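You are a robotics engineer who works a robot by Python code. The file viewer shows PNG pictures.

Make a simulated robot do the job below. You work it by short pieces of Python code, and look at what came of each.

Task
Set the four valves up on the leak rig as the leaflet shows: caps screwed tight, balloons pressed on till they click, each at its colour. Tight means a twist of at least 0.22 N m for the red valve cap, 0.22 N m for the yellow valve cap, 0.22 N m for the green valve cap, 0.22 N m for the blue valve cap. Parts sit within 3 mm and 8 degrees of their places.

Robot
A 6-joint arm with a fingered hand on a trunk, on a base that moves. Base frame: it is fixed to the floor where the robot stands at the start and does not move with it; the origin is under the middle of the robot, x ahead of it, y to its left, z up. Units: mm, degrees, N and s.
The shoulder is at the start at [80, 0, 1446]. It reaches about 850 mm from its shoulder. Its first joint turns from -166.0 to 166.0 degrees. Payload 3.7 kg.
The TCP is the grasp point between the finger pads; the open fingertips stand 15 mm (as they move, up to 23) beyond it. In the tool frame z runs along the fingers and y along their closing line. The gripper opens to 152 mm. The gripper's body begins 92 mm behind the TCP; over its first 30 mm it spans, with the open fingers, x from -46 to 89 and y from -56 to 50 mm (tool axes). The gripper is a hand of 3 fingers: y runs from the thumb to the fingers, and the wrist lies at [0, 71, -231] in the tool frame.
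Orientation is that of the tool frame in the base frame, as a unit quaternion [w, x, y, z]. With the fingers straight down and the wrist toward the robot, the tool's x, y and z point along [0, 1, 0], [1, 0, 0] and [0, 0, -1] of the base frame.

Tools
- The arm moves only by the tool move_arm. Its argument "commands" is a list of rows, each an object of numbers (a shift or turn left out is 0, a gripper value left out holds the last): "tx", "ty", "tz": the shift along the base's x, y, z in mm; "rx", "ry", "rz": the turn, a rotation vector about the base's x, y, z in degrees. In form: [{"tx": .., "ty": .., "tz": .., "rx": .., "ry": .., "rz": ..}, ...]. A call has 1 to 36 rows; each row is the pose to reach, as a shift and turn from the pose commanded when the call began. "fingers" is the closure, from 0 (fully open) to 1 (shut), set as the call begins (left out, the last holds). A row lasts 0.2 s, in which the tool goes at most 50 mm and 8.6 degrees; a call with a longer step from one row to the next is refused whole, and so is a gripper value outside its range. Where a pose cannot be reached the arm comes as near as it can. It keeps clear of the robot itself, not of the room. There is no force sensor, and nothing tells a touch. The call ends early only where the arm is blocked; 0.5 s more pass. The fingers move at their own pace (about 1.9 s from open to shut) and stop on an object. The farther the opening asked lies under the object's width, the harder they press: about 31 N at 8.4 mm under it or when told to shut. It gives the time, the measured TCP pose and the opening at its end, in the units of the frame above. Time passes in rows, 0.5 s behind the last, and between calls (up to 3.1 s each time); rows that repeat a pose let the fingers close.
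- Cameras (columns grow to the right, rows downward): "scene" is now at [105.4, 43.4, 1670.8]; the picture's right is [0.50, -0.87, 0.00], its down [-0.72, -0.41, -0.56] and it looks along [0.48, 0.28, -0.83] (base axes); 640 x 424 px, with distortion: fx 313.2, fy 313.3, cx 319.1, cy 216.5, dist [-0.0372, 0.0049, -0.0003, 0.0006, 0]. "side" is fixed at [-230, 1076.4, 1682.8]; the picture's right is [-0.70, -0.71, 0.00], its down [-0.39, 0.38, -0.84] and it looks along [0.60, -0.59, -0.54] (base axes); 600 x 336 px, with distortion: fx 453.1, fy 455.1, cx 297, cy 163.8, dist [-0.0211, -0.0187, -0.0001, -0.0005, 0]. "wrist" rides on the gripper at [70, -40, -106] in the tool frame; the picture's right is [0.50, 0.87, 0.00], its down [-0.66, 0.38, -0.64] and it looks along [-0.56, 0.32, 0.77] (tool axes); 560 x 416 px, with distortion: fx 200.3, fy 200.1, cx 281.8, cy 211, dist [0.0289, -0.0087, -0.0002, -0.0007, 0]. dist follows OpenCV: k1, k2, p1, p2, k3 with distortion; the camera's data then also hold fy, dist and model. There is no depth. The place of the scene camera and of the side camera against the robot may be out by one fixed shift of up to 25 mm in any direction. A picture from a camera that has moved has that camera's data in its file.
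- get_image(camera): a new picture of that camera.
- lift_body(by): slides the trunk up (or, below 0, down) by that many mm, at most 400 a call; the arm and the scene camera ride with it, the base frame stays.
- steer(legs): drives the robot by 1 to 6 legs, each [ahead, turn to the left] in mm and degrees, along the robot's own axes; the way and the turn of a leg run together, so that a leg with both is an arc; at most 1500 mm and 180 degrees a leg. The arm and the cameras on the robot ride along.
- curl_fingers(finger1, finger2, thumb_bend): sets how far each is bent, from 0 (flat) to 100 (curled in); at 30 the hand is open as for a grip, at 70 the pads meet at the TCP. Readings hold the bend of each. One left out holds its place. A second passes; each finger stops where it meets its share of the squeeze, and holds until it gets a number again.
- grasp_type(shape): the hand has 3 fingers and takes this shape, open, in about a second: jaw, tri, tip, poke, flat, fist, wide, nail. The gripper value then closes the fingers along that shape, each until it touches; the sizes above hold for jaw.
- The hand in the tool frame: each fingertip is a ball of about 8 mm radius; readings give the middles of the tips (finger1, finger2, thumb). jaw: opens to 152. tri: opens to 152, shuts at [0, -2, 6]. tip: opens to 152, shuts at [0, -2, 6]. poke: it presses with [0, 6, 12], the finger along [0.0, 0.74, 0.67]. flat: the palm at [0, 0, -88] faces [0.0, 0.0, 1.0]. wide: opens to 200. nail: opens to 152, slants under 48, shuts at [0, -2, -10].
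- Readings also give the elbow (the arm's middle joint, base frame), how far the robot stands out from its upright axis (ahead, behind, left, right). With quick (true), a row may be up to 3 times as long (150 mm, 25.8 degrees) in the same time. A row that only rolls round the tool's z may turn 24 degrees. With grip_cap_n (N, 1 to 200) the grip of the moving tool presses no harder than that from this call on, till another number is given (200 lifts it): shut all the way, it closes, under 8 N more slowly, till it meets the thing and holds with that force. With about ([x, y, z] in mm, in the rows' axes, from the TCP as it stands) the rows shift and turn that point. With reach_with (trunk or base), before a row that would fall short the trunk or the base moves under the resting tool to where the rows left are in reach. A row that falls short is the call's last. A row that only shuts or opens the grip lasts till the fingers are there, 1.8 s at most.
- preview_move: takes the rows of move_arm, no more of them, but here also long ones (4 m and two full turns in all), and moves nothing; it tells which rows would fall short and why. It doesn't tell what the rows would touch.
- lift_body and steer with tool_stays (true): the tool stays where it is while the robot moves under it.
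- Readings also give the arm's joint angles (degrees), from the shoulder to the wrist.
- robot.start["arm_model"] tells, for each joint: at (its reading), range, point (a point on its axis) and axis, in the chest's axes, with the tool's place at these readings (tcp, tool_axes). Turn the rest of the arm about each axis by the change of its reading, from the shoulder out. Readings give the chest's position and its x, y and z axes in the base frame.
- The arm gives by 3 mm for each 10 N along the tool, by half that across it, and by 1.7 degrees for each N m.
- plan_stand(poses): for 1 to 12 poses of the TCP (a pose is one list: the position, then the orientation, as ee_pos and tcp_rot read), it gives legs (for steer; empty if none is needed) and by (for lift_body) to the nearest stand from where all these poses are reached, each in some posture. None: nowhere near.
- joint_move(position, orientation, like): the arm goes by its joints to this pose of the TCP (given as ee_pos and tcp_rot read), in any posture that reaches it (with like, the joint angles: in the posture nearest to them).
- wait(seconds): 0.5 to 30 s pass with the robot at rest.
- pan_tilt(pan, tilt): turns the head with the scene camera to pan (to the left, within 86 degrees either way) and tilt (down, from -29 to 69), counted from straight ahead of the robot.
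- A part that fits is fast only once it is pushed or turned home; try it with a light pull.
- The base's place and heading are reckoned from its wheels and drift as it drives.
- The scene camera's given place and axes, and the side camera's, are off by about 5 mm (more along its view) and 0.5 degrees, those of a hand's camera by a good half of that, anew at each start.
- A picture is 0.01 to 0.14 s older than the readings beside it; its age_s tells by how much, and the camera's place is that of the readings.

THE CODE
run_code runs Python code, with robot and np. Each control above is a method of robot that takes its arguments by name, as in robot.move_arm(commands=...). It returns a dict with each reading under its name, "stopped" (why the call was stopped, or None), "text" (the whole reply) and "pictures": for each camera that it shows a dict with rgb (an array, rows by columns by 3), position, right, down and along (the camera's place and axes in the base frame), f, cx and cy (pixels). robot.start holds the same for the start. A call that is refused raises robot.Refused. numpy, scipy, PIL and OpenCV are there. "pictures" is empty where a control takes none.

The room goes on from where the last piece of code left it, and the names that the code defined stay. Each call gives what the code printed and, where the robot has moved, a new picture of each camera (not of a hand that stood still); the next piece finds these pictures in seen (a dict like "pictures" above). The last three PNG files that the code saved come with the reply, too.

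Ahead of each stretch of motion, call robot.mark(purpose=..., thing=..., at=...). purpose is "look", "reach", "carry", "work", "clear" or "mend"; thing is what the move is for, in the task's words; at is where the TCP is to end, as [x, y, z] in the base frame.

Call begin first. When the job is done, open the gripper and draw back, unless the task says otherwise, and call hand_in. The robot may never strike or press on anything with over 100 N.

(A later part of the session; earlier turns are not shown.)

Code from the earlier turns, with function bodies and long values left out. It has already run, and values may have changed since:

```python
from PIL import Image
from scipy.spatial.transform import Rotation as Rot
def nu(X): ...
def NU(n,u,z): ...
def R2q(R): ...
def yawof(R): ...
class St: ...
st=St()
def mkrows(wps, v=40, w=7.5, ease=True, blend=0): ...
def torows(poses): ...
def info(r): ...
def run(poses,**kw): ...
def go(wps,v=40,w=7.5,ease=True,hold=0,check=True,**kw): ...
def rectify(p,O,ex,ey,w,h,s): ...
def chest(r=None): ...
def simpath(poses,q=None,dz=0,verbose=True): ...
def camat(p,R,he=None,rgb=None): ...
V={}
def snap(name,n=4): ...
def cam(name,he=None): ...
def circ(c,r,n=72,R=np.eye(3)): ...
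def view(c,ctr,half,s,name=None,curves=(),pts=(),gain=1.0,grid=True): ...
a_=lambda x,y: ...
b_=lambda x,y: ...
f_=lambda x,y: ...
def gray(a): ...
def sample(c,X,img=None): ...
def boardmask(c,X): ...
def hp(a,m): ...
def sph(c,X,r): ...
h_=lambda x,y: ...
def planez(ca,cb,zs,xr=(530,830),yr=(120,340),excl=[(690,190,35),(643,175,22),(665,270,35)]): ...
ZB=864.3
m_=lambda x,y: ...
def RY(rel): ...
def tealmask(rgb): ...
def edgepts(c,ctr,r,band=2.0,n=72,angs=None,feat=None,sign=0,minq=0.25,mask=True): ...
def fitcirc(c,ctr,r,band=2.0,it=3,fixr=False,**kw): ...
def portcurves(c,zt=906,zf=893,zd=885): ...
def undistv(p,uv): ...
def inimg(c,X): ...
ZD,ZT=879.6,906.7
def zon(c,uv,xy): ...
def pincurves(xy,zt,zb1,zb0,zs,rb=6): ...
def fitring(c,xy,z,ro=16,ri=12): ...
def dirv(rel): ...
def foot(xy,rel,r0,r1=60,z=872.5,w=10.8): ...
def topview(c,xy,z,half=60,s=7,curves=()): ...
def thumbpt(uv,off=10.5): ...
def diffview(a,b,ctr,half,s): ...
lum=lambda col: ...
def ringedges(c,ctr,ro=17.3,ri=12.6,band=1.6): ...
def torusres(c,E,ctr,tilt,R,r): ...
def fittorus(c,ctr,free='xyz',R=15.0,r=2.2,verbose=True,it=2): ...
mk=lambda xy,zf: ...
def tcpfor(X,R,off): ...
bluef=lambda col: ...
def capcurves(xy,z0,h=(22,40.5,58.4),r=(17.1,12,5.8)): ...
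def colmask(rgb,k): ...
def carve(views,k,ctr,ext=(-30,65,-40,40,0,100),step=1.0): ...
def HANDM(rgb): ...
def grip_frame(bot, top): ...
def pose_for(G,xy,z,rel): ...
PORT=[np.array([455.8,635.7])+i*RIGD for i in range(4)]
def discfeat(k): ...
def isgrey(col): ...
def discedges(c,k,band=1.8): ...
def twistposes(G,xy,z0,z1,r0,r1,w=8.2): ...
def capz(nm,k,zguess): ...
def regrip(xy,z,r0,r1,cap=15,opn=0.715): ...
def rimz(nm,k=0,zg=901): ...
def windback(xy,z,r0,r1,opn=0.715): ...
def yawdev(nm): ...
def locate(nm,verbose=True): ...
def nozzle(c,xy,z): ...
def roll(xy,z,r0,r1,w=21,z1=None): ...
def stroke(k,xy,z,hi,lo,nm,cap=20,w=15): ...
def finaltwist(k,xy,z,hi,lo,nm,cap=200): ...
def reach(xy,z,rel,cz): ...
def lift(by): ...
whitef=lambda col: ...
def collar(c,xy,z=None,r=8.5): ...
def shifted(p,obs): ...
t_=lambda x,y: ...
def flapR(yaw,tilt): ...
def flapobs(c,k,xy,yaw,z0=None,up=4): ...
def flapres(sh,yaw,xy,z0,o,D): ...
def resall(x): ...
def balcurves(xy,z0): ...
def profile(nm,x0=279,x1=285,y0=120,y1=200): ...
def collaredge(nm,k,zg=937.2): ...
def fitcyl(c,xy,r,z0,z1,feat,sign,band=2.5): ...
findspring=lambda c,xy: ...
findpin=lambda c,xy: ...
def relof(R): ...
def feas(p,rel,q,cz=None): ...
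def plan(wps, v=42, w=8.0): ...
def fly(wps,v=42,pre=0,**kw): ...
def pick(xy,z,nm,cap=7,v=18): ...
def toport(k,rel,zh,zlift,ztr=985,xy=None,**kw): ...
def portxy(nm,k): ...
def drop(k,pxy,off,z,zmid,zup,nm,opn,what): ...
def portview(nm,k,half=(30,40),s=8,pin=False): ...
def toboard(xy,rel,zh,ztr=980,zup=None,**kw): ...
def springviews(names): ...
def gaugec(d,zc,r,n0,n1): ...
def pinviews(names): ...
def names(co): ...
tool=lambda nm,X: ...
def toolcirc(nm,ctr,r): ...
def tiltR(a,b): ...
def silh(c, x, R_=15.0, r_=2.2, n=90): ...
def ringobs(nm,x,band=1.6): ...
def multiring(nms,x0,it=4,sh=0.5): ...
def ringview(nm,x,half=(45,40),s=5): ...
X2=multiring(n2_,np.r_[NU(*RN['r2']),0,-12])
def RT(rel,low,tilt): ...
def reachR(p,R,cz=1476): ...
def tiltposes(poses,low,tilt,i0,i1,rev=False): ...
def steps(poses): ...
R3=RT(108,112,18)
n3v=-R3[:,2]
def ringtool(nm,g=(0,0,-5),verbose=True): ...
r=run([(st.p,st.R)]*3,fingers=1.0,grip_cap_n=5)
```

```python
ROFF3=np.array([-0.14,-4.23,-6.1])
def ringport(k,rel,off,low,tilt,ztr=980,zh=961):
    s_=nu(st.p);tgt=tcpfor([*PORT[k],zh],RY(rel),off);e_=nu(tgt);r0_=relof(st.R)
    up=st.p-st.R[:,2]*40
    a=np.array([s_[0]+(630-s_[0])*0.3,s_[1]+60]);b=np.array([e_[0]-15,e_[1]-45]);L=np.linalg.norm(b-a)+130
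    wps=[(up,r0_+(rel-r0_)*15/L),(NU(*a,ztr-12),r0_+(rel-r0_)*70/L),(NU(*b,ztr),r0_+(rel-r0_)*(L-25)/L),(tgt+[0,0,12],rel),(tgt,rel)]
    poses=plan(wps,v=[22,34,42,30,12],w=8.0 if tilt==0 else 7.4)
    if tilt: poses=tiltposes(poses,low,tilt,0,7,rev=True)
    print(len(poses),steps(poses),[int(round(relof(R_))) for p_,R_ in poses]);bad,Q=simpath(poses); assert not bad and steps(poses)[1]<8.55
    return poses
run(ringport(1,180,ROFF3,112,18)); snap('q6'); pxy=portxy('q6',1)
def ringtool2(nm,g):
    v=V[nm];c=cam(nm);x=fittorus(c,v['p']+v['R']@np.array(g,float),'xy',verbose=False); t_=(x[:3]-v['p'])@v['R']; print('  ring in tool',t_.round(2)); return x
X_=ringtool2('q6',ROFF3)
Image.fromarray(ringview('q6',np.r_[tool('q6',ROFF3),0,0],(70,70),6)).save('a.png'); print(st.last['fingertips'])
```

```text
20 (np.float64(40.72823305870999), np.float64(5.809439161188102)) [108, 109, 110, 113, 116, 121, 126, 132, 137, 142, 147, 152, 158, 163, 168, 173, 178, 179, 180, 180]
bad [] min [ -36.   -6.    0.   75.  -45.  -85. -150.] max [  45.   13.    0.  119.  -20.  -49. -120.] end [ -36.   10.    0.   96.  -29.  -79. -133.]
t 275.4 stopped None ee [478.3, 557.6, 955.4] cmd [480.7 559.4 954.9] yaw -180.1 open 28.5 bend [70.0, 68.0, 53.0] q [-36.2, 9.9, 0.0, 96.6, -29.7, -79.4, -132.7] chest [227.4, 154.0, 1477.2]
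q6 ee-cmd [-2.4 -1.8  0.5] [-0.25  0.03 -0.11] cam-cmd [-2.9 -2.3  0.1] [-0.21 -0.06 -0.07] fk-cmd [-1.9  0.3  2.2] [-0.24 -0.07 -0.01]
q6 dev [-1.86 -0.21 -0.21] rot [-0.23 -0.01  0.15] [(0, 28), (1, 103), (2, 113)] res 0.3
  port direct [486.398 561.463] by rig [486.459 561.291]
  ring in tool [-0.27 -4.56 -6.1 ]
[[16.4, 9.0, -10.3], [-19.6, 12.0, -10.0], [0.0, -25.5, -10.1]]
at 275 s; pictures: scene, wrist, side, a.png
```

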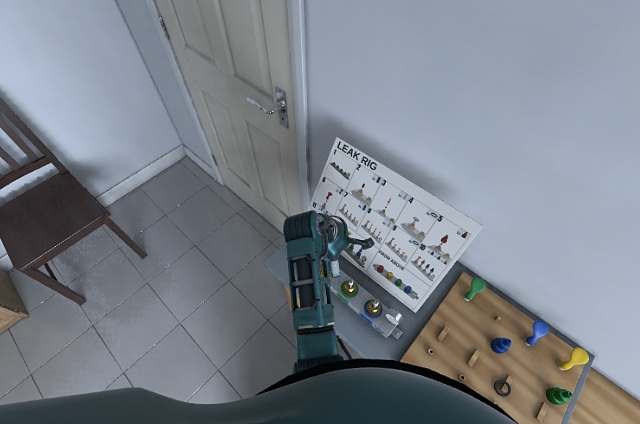

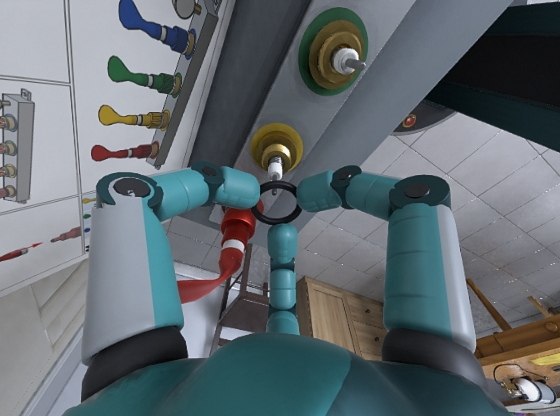

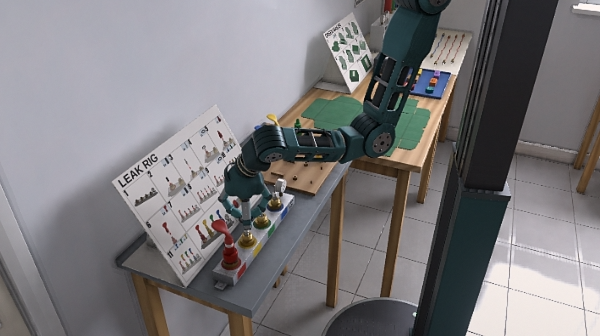

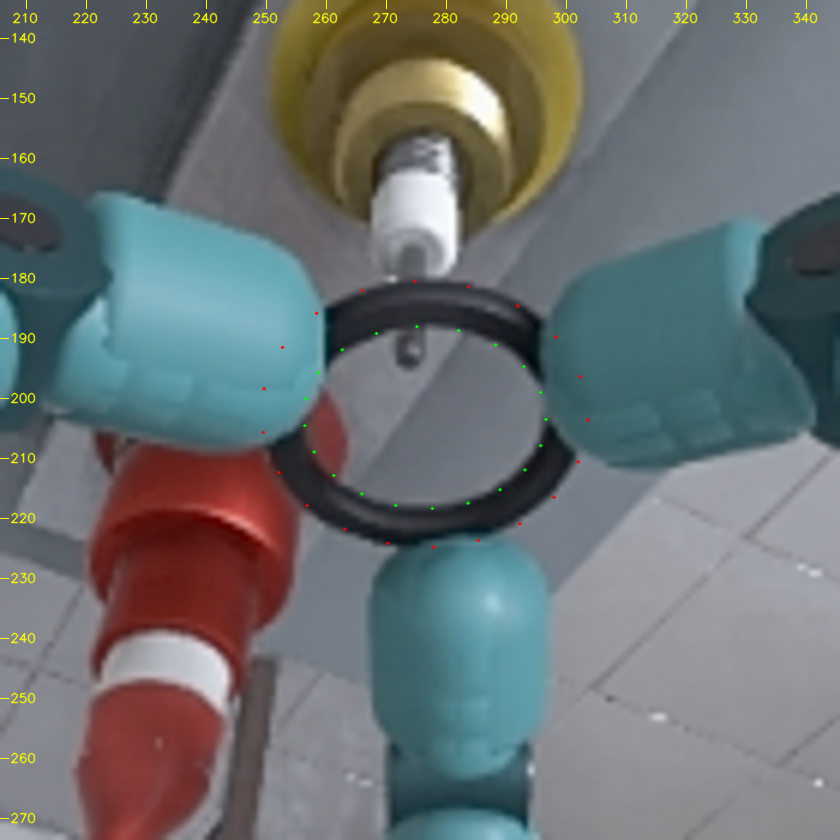

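```python
def ringcheck(nm,k,off):
    p_=portxy(nm,k); x=fittorus(cam(nm),tool(nm,off),'xy',verbose=False); d=p_-x[:2]
    print('  ring',x[:3].round(2),'port',p_.round(2),'to go',d.round(2)); 
    c=cam(nm);C_,m=silh(c,np.r_[x[:3],0,0],n=40)
    Image.fromarray(view(c,x[:3],(50,50),8,gain=1.3,curves=[np.vstack([C_+2.2*m,C_-2.2*m]),circ([*p_,ZT],12.3),circ([*p_,ZD],24.35)])).save('a.png'); return d
go([(tcpfor([*pxy,935],st.R,ROFF3),st.R),(tcpfor([*pxy,912],st.R,ROFF3),st.R)],v=[16,12]); snap('q7'); d=ringcheck('q7',1,ROFF3)
```

```text
t 276.9 stopped None ee [480.6, 558.1, 907.0] cmd [482.5 559.8 905.9] yaw -180.1 open 28.5 bend [70.0, 68.0, 53.0] q [-35.8, 9.6, 0.0, 86.3, -31.0, -70.1, -127.5] chest [227.5, 154.0, 1477.2]
q7 ee-cmd [-1.9 -1.7  1.1] [-0.25  0.03 -0.11] cam-cmd [-3.6 -1.8 -0. ] [-0.37 -0.07 -0.03] fk-cmd [-1.   0.1  2. ] [-0.28 -0.05 -0.04]
q7 dev [-0.76 -0.06 -0.19] rot [-0.31 -0.02  0.13] [(0, 84), (1, 53), (2, 76)] res 0.31
  port direct [485.305 561.211] by rig [485.358 561.139]
  ring [486.66 561.51 912.  ] port [485.31 561.21] to go [-1.35 -0.3 ]
at 277 s; pictures: scene, wrist, side, a.png
```

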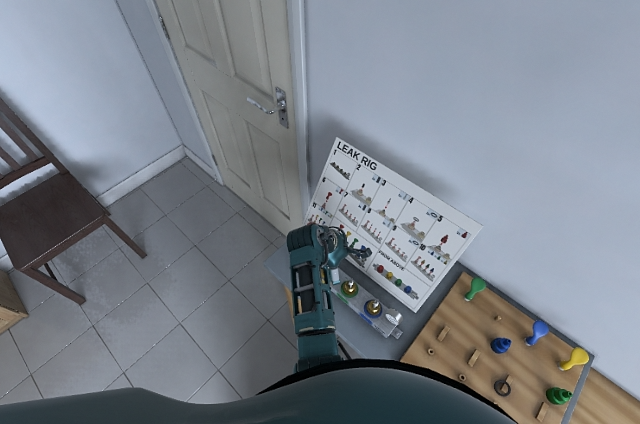

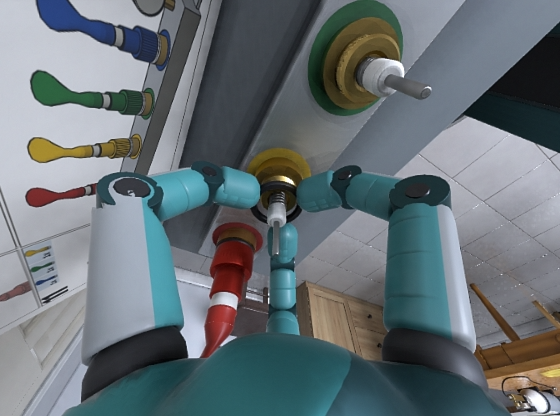

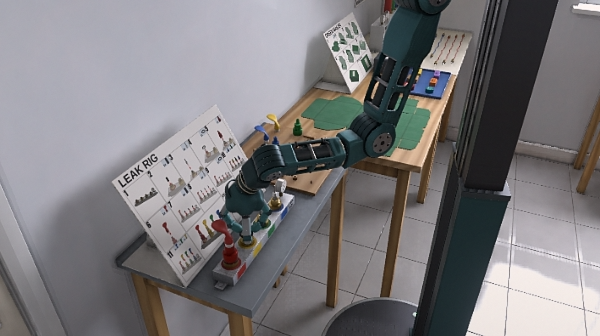

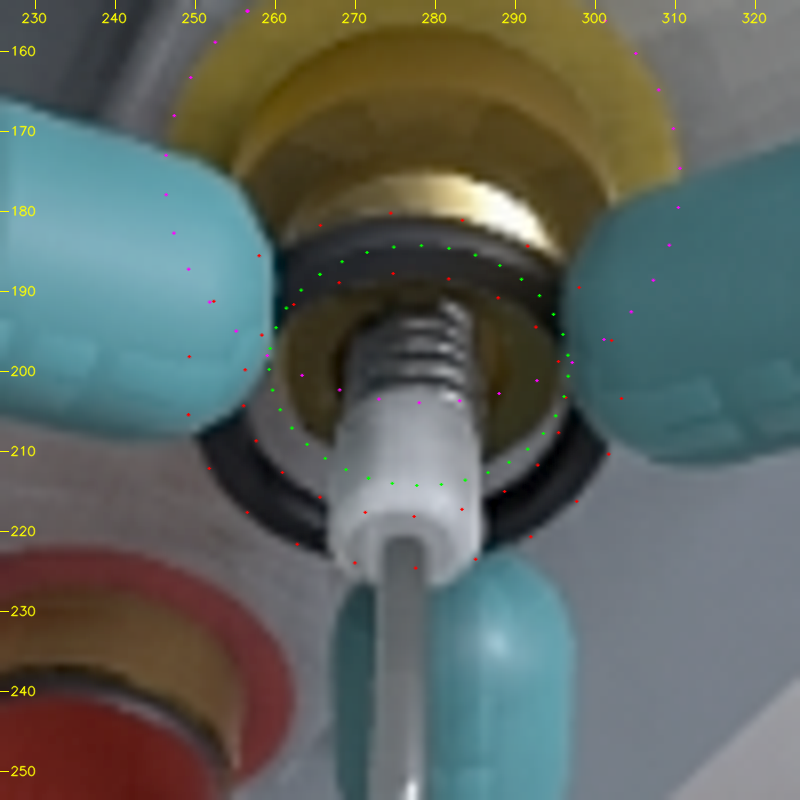

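```python
t=st.p[:2]+[-1.1,-0.25]
go([([*t,903.5],st.R),([*t,889.0],st.R)],v=[2.5,6]); snap('q8'); x,c=locate('q8'); X_=ringtool2('q8',ROFF3)
def seatview(nm,k):
    x,c=locate(nm,False);C_,m=silh(c,np.r_[PORT[k],893.2,0,0],n=40)
    return view(c,[*PORT[k],905],(45,50),7,gain=1.4,curves=[np.vstack([C_+2.2*m,C_-2.2*m])[::2],circ([*PORT[k],949.7],1.6)])
if x[2]<1.8:
    robot.mark(purpose='clear',thing='O-ring on the yellow port',at=[float(t[0]),float(t[1]),975.])
    run([(st.p,st.R)]*3+mkrows([([*t,975],st.R)],v=22),fingers=0.715); snap('q9')
    Image.fromarray(np.hstack([seatview('q8',1),seatview('q9',1)])).save('a.png')
else: Image.fromarray(seatview('q8',1)).save('a.png')
```

```text
t 278.4 stopped None ee [481.5, 557.2, 892.1] cmd [481.4 559.5 889. ] yaw -180.1 open 28.4 bend [70.0, 68.0, 53.0] q [-36.0, 9.6, 0.0, 82.7, -31.8, -67.1, -125.3] chest [227.9, 153.6, 1475.9]
q8 ee-cmd [ 0.1 -2.3  3.1] [-0.16 -0.03 -0.11] cam-cmd [-2.5 -2.1  2.3] [-0.3  -0.06 -0.11] fk-cmd [-1.4 -0.   1. ] [-0.25 -0.05 -0.03]
q8 dev [-0.12 -0.72  0.8 ] rot [-0.23 -0.04  0.1 ] [(0, 85), (1, 37), (2, 65)] res 0.32
  ring in tool [-0.19 -3.89 -6.1 ]
t 281.1 stopped None ee [478.8, 558.1, 975.9] cmd [481.4 559.5 975. ] yaw -180.1 open 42.7 bend [63.0, 64.0, 49.0] q [-36.1, 10.5, 0.0, 100.1, -29.3, -82.9, -134.8] chest [227.8, 154.1, 1477.2]
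q9 ee-cmd [-2.6 -1.4  0.9] [-0.19  0.13 -0.11] cam-cmd [-4.7 -1.4 -0.3] [-0.2  -0.02 -0.09] fk-cmd [-2.2  0.   1.6] [-0.19 -0.04 -0.01]
at 281 s; pictures: scene, wrist, side, a.png
```

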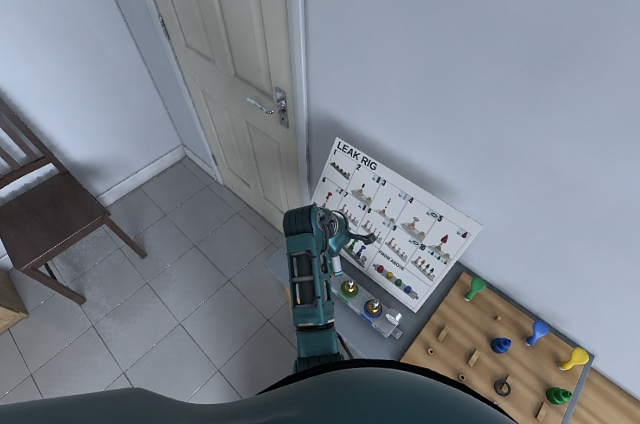

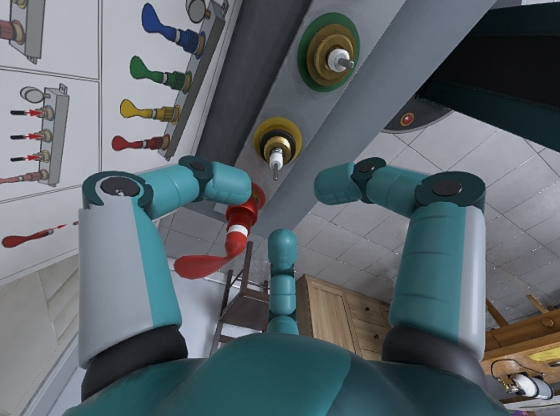

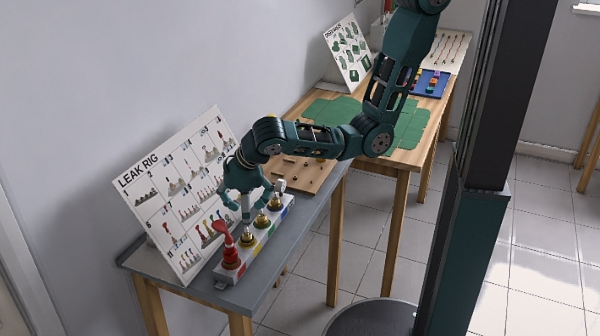

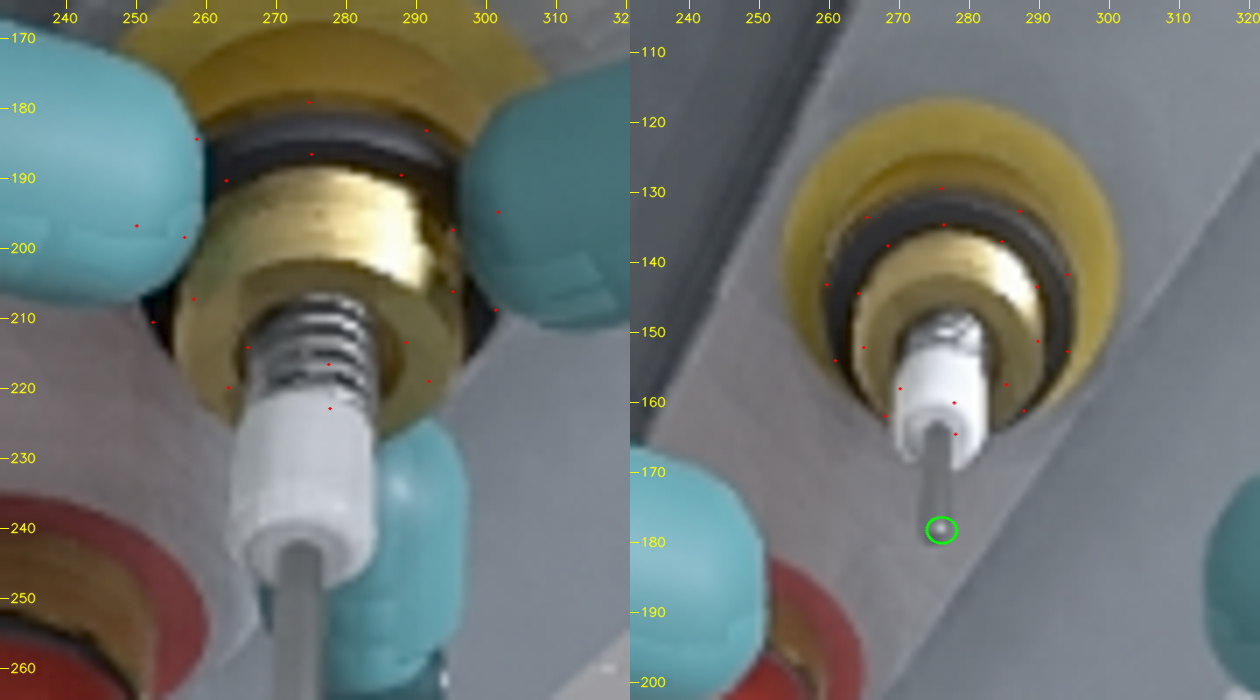

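```python
xy=NU(639.3,-202,0)[:2]
robot.mark(purpose='reach',thing='O-ring for the green port',at=[float(xy[0]),float(xy[1]),860.5])
s_=nu(st.p);e_=nu([*xy,0])
wps=[(NU(s_[0]-14,s_[1]-50,979),176),(NU(e_[0],e_[1]+70,968),100),(np.array([*xy,935.]),87),(np.array([*xy,897.]),87)]
fly(wps,v=[32,45,32,16],fingers=0.73); snap('t1'); X_=multiring(['t1'],np.r_[xy,866.5,0,0],sh=0.01)
Xf=fittorus(cam('t1'),[*xy,866.0],'xy')
Image.fromarray(topview(cam('t1'),Xf[:2],ZB+5,70,6,curves=foot(Xf[:2],87,21,62,z=ZB+5))).save('a.png')
```

```text
rows 18 [179, 176, 170, 162, 155, 148, 140, 133, 126, 118, 111, 104, 97, 92, 87, 87, 87, 87]
t 285.1 stopped None ee [666.2, 46.2, 896.7] cmd [668.8  47.7 897. ] yaw 86.8 open 41.9 bend [64.0, 64.0, 50.0] q [48.2, 10.5, 0.0, 83.0, -34.6, -72.8, -117.9] chest [228.3, 153.6, 1477.3]
t1 ee-cmd [-2.6 -1.5 -0.3] [ 0.23  0.04 -0.2 ] cam-cmd [-3.1 -1.9  0.4] [ 0.19 -0.01 -0.22] fk-cmd [-1.4  0.3  1.4] [ 0.08 -0.04 -0.16]
['t1'] [ 636.8 -204.2  867.1] tilt [-1.   0.6] angle 1.2 low side rel 36 [180] 0.109 [-0.  0.  0.]
xy [667.65  45.2  866.     0.     0.    15.     2.2 ] 239 0.116
at 285 s; pictures: scene, wrist, side, a.png
```

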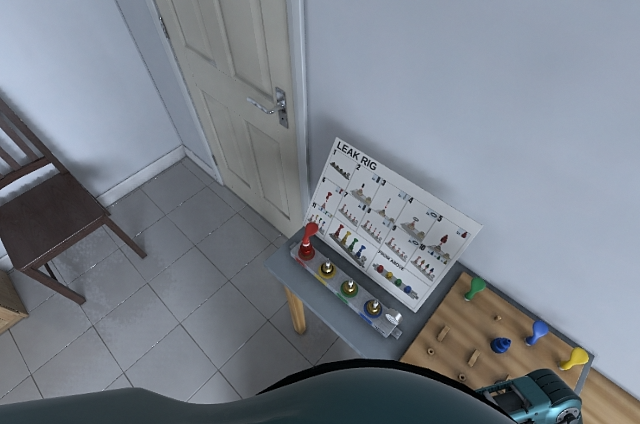

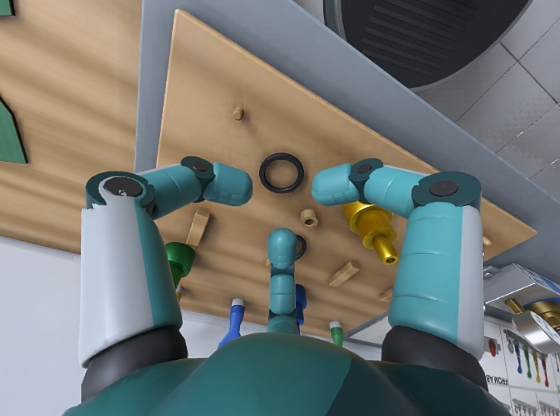

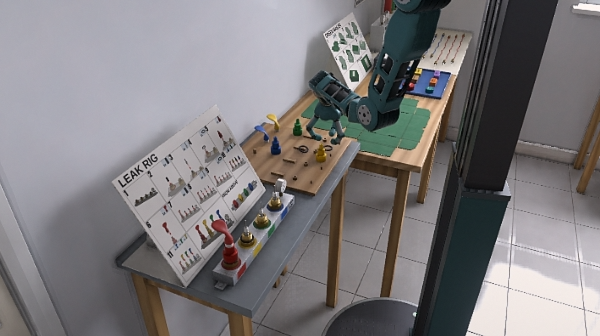

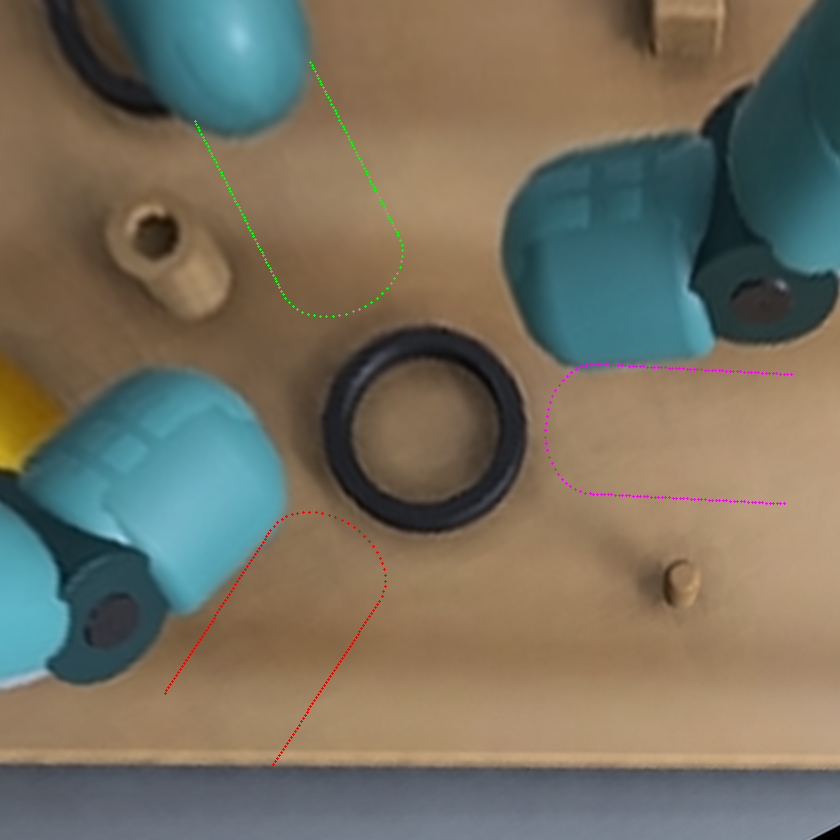

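```python
xy=(Xf[:2]+X_[:2])/2
go([([*xy,868],st.R),([*xy,860.6],st.R)],v=[15,5]); snap('t2'); X_=ringtool('t2'); rt=(X_[:3]-st.p)@st.R
if -6.8<rt[2]<-5.0 and np.hypot(*rt[:2])<2.5:
    r=run([(st.p,st.R)]*3,fingers=1.0,grip_cap_n=5); snap('t3'); print(r['fingertips'])
    if 24<r['opening']<33:
        robot.mark(purpose='carry',thing='O-ring onto the green port',at=[float(PORT[2][0]),float(PORT[2][1]),889.])
        run([(st.p+[0,0,d],st.R) for d in (4,11,19,27)]); snap('t4'); X_=ringtool('t4'); print(st.last['fingertips'])
        Image.fromarray(ringview('t4',X_,(70,60),6)).save('a.png')
```

```text
t 286.3 stopped None ee [664.8, 42.5, 860.8] cmd [667.5  45.  860.6] yaw 86.6 open 41.9 bend [64.0, 64.0, 50.0] q [48.7, 11.5, 0.0, 73.7, -36.3, -65.7, -113.1] chest [228.0, 153.9, 1477.3]
t2 ee-cmd [-2.7 -2.5  0.2] [ 0.13 -0.09 -0.42] cam-cmd [-2.9 -3.7  0.6] [ 0.    0.02 -0.31] fk-cmd [-0.3 -0.1  1.8] [ 0.07 -0.13 -0.21]
['t2'] [ 636.9 -203.5  865.9] tilt [-0.8 -0. ] angle 0.8 low side rel 71 [167] 0.087 [ 0. -0.  0.]
   t2 ring in tool [ 0.23  0.51 -5.28] normal [-0.004  0.013 -1.   ]
t 287.9 stopped None ee [664.5, 44.3, 861.7] cmd [667.5  45.  860.6] yaw 86.8 open 28.0 bend [68.0, 68.0, 55.0] q [48.7, 11.4, 0.0, 73.8, -36.2, -65.8, -113.2] chest [227.8, 154.0, 1477.3]
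t3 ee-cmd [-3.  -0.7  1.1] [ 0.11  0.02 -0.2 ] cam-cmd [-2.6 -2.6  0.8] [ 0.1  -0.04 -0.26] fk-cmd [-1.3  0.4  1.4] [ 0.16 -0.01 -0.2 ]
[[20.0, 11.6, -8.4], [-19.7, 11.7, -8.7], [0.0, -22.6, -9.9]]
t 289.1 stopped None ee [664.8, 42.9, 888.5] cmd [667.5  45.  887.6] yaw 86.8 open 28.0 bend [68.0, 68.0, 55.0] q [48.7, 10.5, 0.0, 81.0, -34.8, -70.9, -117.1] chest [227.8, 153.9, 1477.2]
t4 ee-cmd [-2.7 -2.1  0.9] [ 0.02 -0.11 -0.2 ] cam-cmd [-2.9 -2.5  2.1] [ 0.16 -0.   -0.29] fk-cmd [-1.7  0.3  1.5] [ 0.11 -0.05 -0.2 ]
['t4'] [ 634.9 -204.6  892.2] tilt [-0.8 -0.6] angle 1.0 low side rel 103 [132] 0.062 [-0. -0. -0.]
   t4 ring in tool [ 2.15 -0.7  -4.57] normal [ 0.005  0.016 -1.   ]
[[20.0, 11.6, -8.4], [-19.7, 11.7, -8.7], [0.0, -22.6, -9.9]]
at 289 s; pictures: scene, wrist, side, a.png
```

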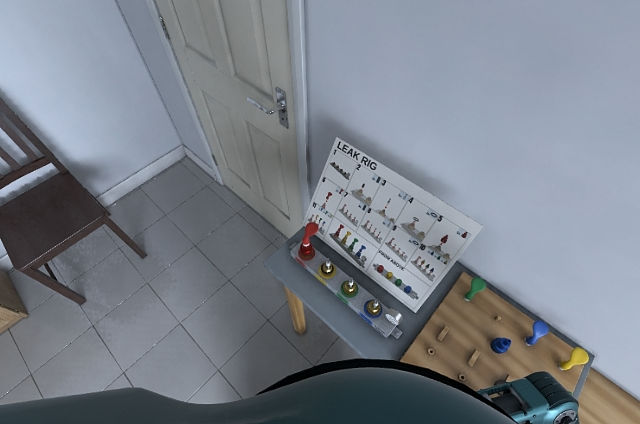

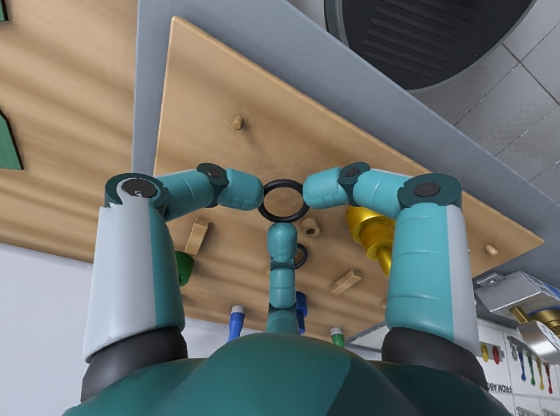

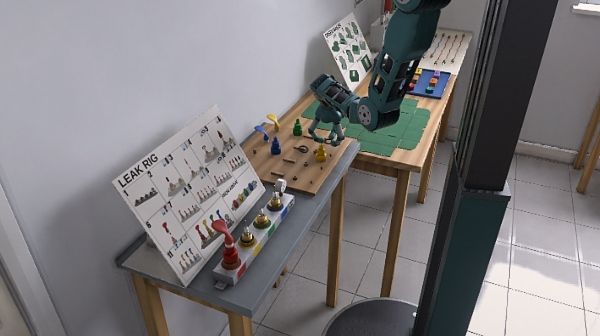

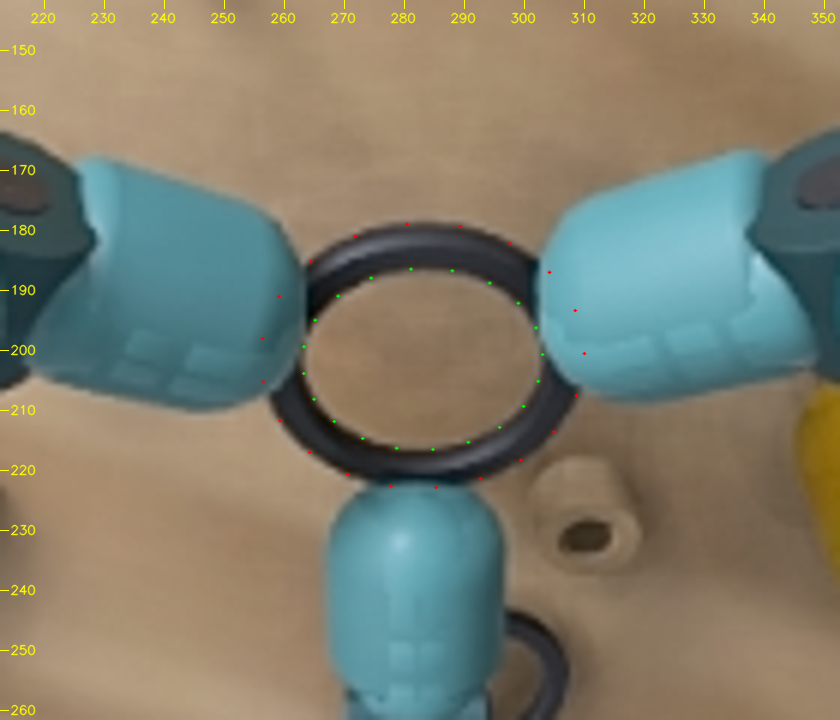

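```python
ROFF4=np.array([2.0,-0.6,-4.8])
run(ringport(2,126,ROFF4,0,0)); snap('t5'); pxy=portxy('t5',2); X_=ringtool2('t5',ROFF4)
if np.hypot(*(X_[:2]-tool('t5',ROFF4)[:2]))<1.2:
    go([(tcpfor([*pxy,935],st.R,ROFF4),st.R),(tcpfor([*pxy,912],st.R,ROFF4),st.R)],v=[16,12]); snap('t6'); d=ringcheck('t6',2,ROFF4); print(tool('t6',ROFF4))
```

```text
17 (np.float64(40.01929468490252), np.float64(3.4619269037390734)) [87, 88, 89, 91, 94, 97, 101, 104, 108, 111, 115, 118, 122, 124, 126, 126, 126]
bad [] min [ -30.   -3.    0.   83.  -43. -110. -126.] max [ 49.  11.   0. 116. -33. -72. -96.] end [ -30.   11.    0.   95.  -42. -106.  -96.]
t 293.0 stopped None ee [513.5, 488.0, 957.4] cmd [514.  488.5 956.2] yaw 125.6 open 27.9 bend [68.0, 68.0, 54.0] q [-29.7, 11.3, 0.0, 94.7, -41.7, -106.4, -95.4] chest [227.7, 153.8, 1477.3]
t5 ee-cmd [-0.5 -0.5  1.2] [ 0.    0.   -0.38] cam-cmd [-2.4 -1.3  0.4] [ 0.11 -0.03 -0.32] fk-cmd [-0.8  0.5  1.1] [ 0.09 -0.02 -0.21]
t5 dev [ 0.25  1.25 -0.56] rot [ 0.07 -0.01 -0.08] [(0, 57), (1, 38), (2, 88), (3, 93)] res 0.35
  port direct [513.305 485.436] by rig [513.152 485.211]
  ring in tool [ 2.18 -1.17 -4.8 ]
t 294.5 stopped None ee [512.5, 486.3, 909.0] cmd [513.9 487.4 907.2] yaw 125.8 open 27.9 bend [68.0, 68.0, 54.0] q [-29.6, 10.7, 0.0, 85.0, -40.1, -98.5, -88.5] chest [227.9, 154.2, 1477.3]
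t6 ee-cmd [-1.4 -1.1  1.8] [ 0.    0.   -0.23] cam-cmd [-2.  -1.   0.7] [ 0.12  0.07 -0.23] fk-cmd [-0.7  1.   1.6] [ 0.2   0.02 -0.22]
t6 dev [ 0.66  1.23 -0.16] rot [ 0.08  0.05 -0.07] [(0, 36), (1, 53), (2, 53), (3, 74)] res 0.41
  port direct [512.794 485.276] by rig [512.737 485.229]
  ring [513.73 484.97 912.  ] port [512.79 485.28] to go [-0.93  0.3 ]
[513.305 485.436 912.   ]
at 294 s; pictures: scene, wrist, side, a.png
```

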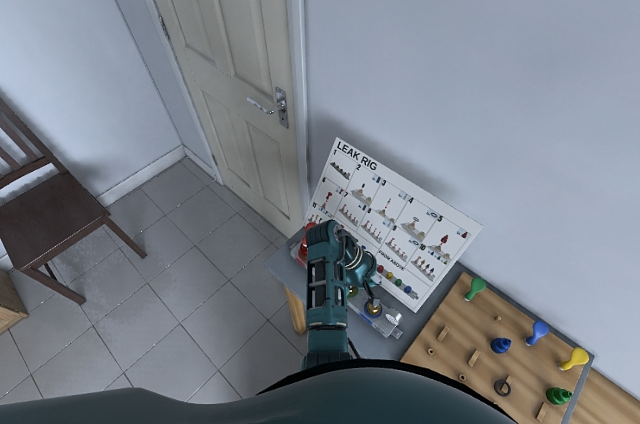

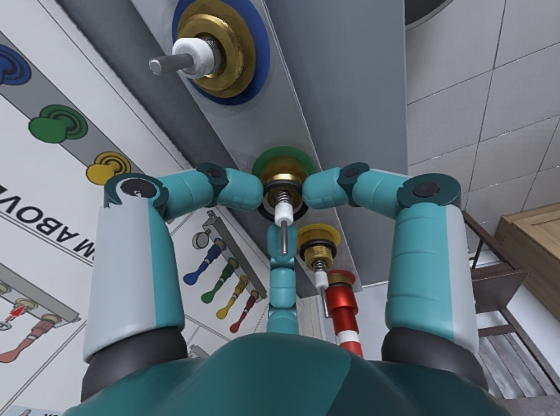

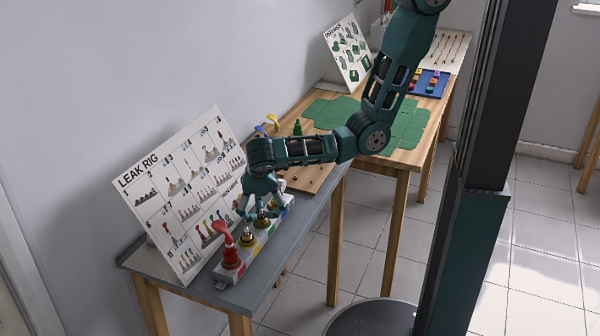

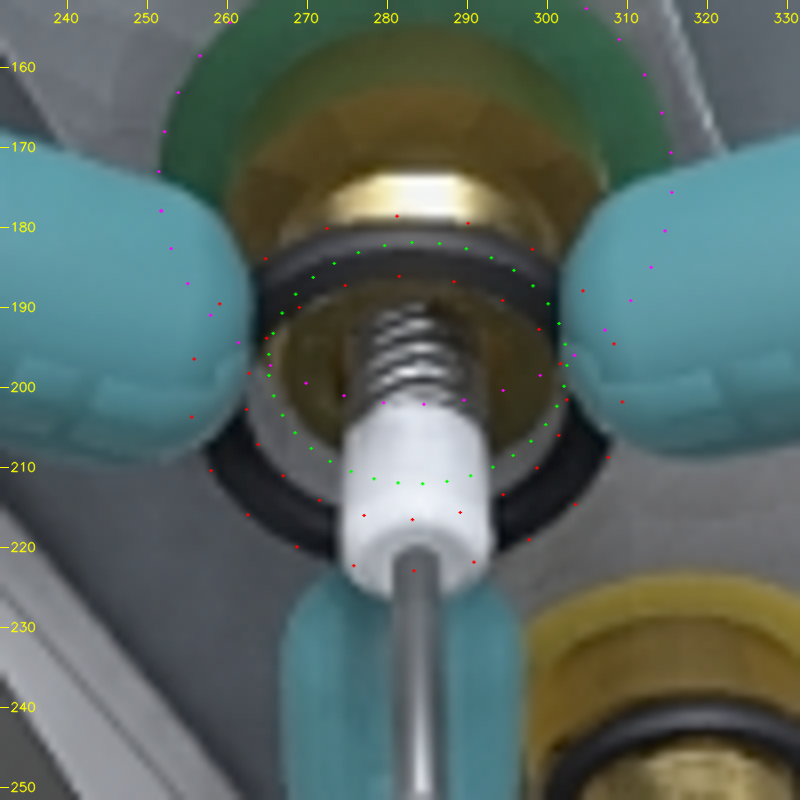

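```python
t=st.p[:2]+[-0.7,0.0]
go([([*t,904.5],st.R),([*t,889.4],st.R)],v=[2.7,6]); snap('t7'); x,c=locate('t7'); X_=ringtool2('t7',ROFF4)
if x[2]<1.8:
    robot.mark(purpose='clear',thing='O-ring on the green port',at=[float(t[0]),float(t[1]),970.])
    run([(st.p,st.R)]*3+mkrows([([*t,970],st.R)],v=22),fingers=0.72); snap('t8')
    Image.fromarray(np.hstack([seatview('t7',2),seatview('t8',2)])).save('a.png')
else: Image.fromarray(seatview('t7',2)).save('a.png')
```

```text
t 296.0 stopped None ee [510.2, 486.5, 892.4] cmd [513.2 487.4 889.4] yaw 125.6 open 28.4 bend [68.0, 68.0, 54.0] q [-29.8, 10.7, 0.0, 81.4, -39.8, -95.8, -86.0] chest [226.7, 155.1, 1476.3]
t7 ee-cmd [-3.  -0.9  3. ] [ 0.16 -0.05 -0.38] cam-cmd [-3.1 -1.6  2. ] [ 0.1   0.02 -0.32] fk-cmd [-1.4  0.8  1.8] [ 0.25 -0.   -0.19]
t7 dev [0.24 0.57 1.52] rot [ 0.14 -0.01 -0.11] [(0, 41), (1, 55), (2, 38), (3, 61)] res 0.45
  ring in tool [ 1.51 -0.68 -4.8 ]
t 298.8 stopped None ee [509.6, 486.5, 970.2] cmd [513.2 487.4 970. ] yaw 125.8 open 40.3 bend [63.0, 63.0, 50.0] q [-29.8, 11.3, 0.0, 97.8, -42.3, -108.7, -97.4] chest [228.2, 154.6, 1475.7]
t8 ee-cmd [-3.6 -0.9  0.2] [ 0.16 -0.05 -0.23] cam-cmd [-3.6 -1.  -0. ] [ 0.13 -0.05 -0.25] fk-cmd [-1.6  0.1 -0.3] [ 0.21 -0.04 -0.23]
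at 299 s; pictures: scene, wrist, side, a.png
```

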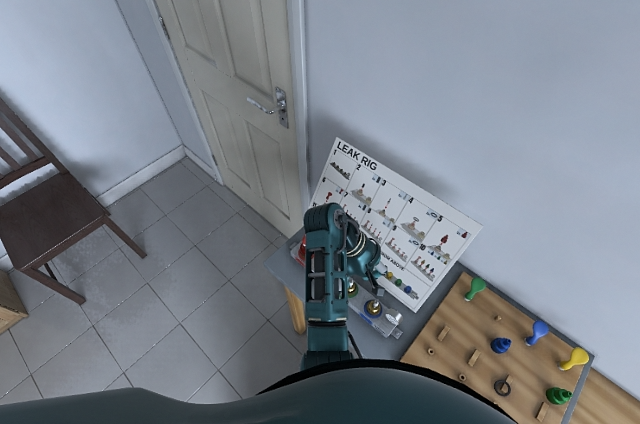

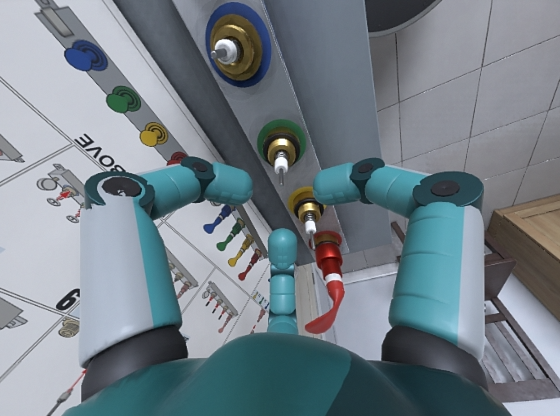

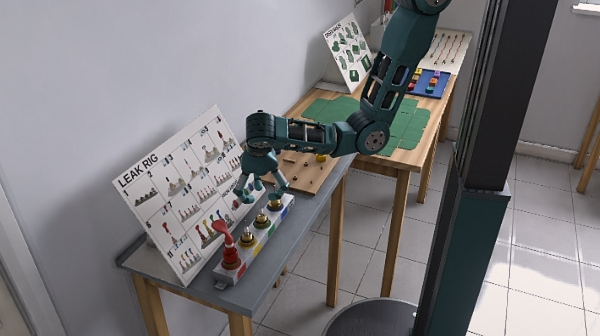

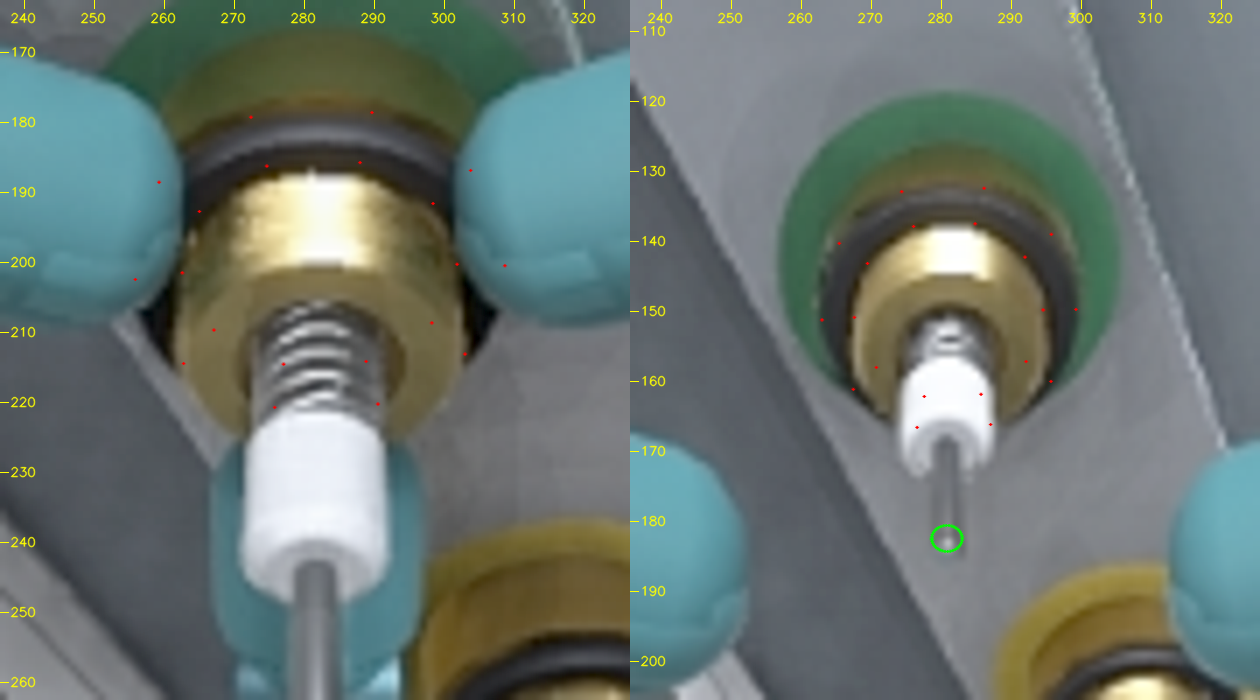

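```python
C2=np.array([*X2[:2],870.8]);R2=RT(40,157,15.5);n2v=-R2[:,2]
hov=C2+n2v*32
s_=nu(st.p);e_=nu(hov);r0_=relof(st.R)
wps=[(NU(s_[0]-10,s_[1]-45,974),r0_-4),(NU(e_[0]-22,e_[1]+65,962),62),(C2+n2v*62,42),(hov,40)]
poses=plan(wps,v=[32,42,28,14],w=7.6);n_=len(poses);poses=tiltposes(poses,157,15.5,n_-10,n_-2)
print(n_,steps(poses),[int(round(relof(R_))) for p_,R_ in poses]);bad,Q=simpath(poses)
assert not bad and steps(poses)[1]<8.55
robot.mark(purpose='reach',thing='O-ring for the blue port',at=[float(a) for a in C2-n2v*5.5])
run(poses,fingers=0.735); snap('u1')
Xq=multiring(['u1'],np.r_[C2,X2[3:5]],sh=0.01); Image.fromarray(ringview('u1',Xq,(70,60),6)).save('a.png'); print(st.last['fingertips'])
```

```text
16 (np.float64(36.60402606825781), np.float64(7.3214343532297015)) [125, 121, 114, 107, 100, 93, 86, 79, 72, 65, 58, 51, 44, 41, 40, 40]
bad [] min [ -28.    4.    0.   78.  -43. -111. -100.] max [ 38.  15.   0. 108. -35. -95. -63.] end [ 38.  15.   0.  78. -35. -95. -63.]
t 302.3 stopped None ee [705.2, 112.4, 901.8] cmd [708.7 114.1 901.6] yaw 39.9 open 40.3 bend [64.0, 64.0, 51.0] q [37.9, 14.7, 0.0, 78.3, -35.2, -95.8, -62.9] chest [228.7, 154.7, 1476.8]
u1 ee-cmd [-3.5 -1.7  0.2] [ 0.04  0.05 -0.13] cam-cmd [-3.6 -3.3  0.2] [ 0.12  0.17 -0.15] fk-cmd [-2.  -0.1  1.6] [ 0.12  0.12 -0.1 ]
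['u1'] [ 708.1 -155.4  869.7] tilt [ -0.2 -16.6] angle 16.6 low side rel 158 [122] 0.069 [ 0. -0.  0.]
[[24.9, 14.1, -9.6], [-25.0, 13.9, -10.4], [0.1, -29.1, -9.5]]
at 302 s; pictures: scene, wrist, side, a.png
```

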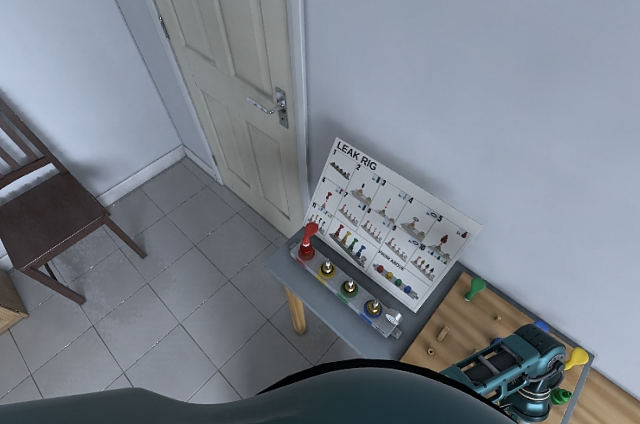

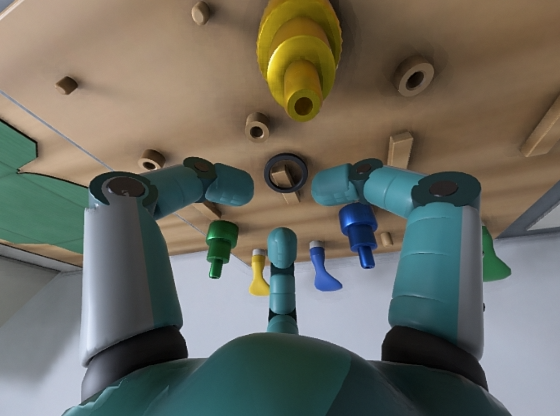

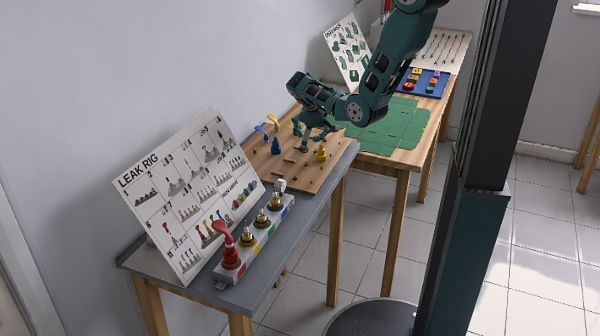

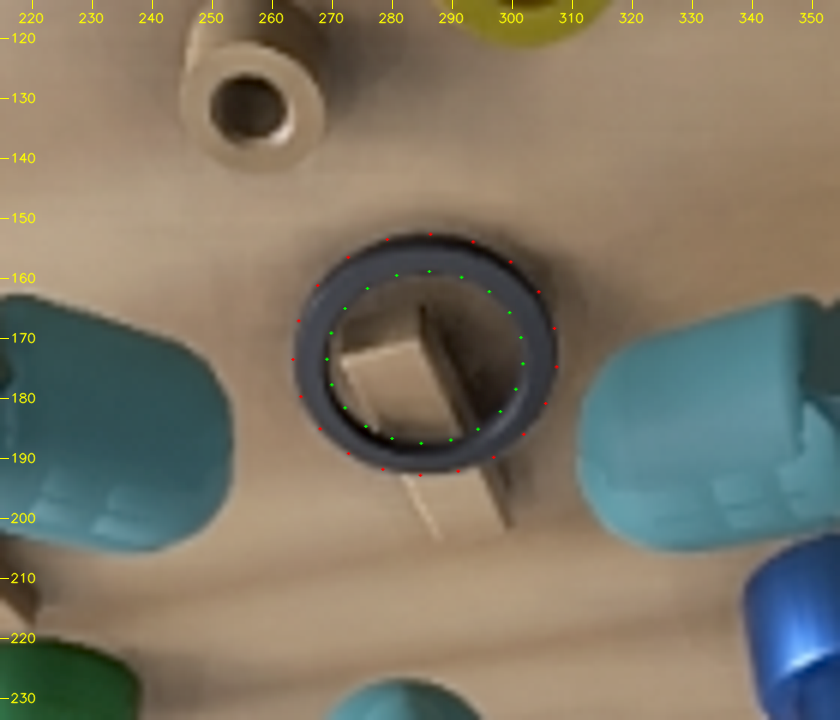

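```python
C2=np.array([*Xq[:2],870.2])+0.3*np.r_[dirv(157)[:2],0]
go([(C2+n2v*3,R2),(C2-n2v*5.6,R2)],v=[14,5]); snap('u2'); X_=ringtool('u2'); rt=(X_[:3]-st.p)@st.R
if -6.9<rt[2]<-5.2 and np.hypot(*rt[:2])<2.5:
    r=run([(st.p,st.R)]*3,fingers=1.0,grip_cap_n=5); snap('u3'); print(r['fingertips'])
    if 24<r['opening']<33:
        robot.mark(purpose='carry',thing='O-ring onto the blue port',at=[float(PORT[3][0]),float(PORT[3][1]),889.])
        run([(st.p+n2v*d,st.R) for d in (4,11,19,27)]); snap('u4'); X_=ringtool('u4'); print(st.last['fingertips'])
        Image.fromarray(ringview('u4',X_,(70,60),6)).save('a.png')
```

```text
t 303.6 stopped None ee [715.3, 114.6, 866.3] cmd [716.8 116.3 864.8] yaw 39.9 open 40.3 bend [64.0, 64.0, 51.0] q [37.4, 17.6, 0.0, 65.8, -35.0, -88.1, -57.0] chest [228.3, 154.8, 1476.8]
u2 ee-cmd [-1.5 -1.7  1.5] [ 0.07  0.17 -0.1 ] cam-cmd [-3.6 -2.4  0.9] [ 0.12  0.06 -0.09] fk-cmd [-0.6  0.5  1.5] [ 0.1   0.04 -0.01]
['u2'] [ 707.6 -155.5  869.4] tilt [ -1.  -16.3] angle 16.3 low side rel 155 [104] 0.076 [ 0. -0.  0.]
   u2 ring in tool [ 0.21 -0.37 -4.89] normal [ 0.017  0.002 -1.   ]
at 304 s; pictures: scene, wrist, side
```

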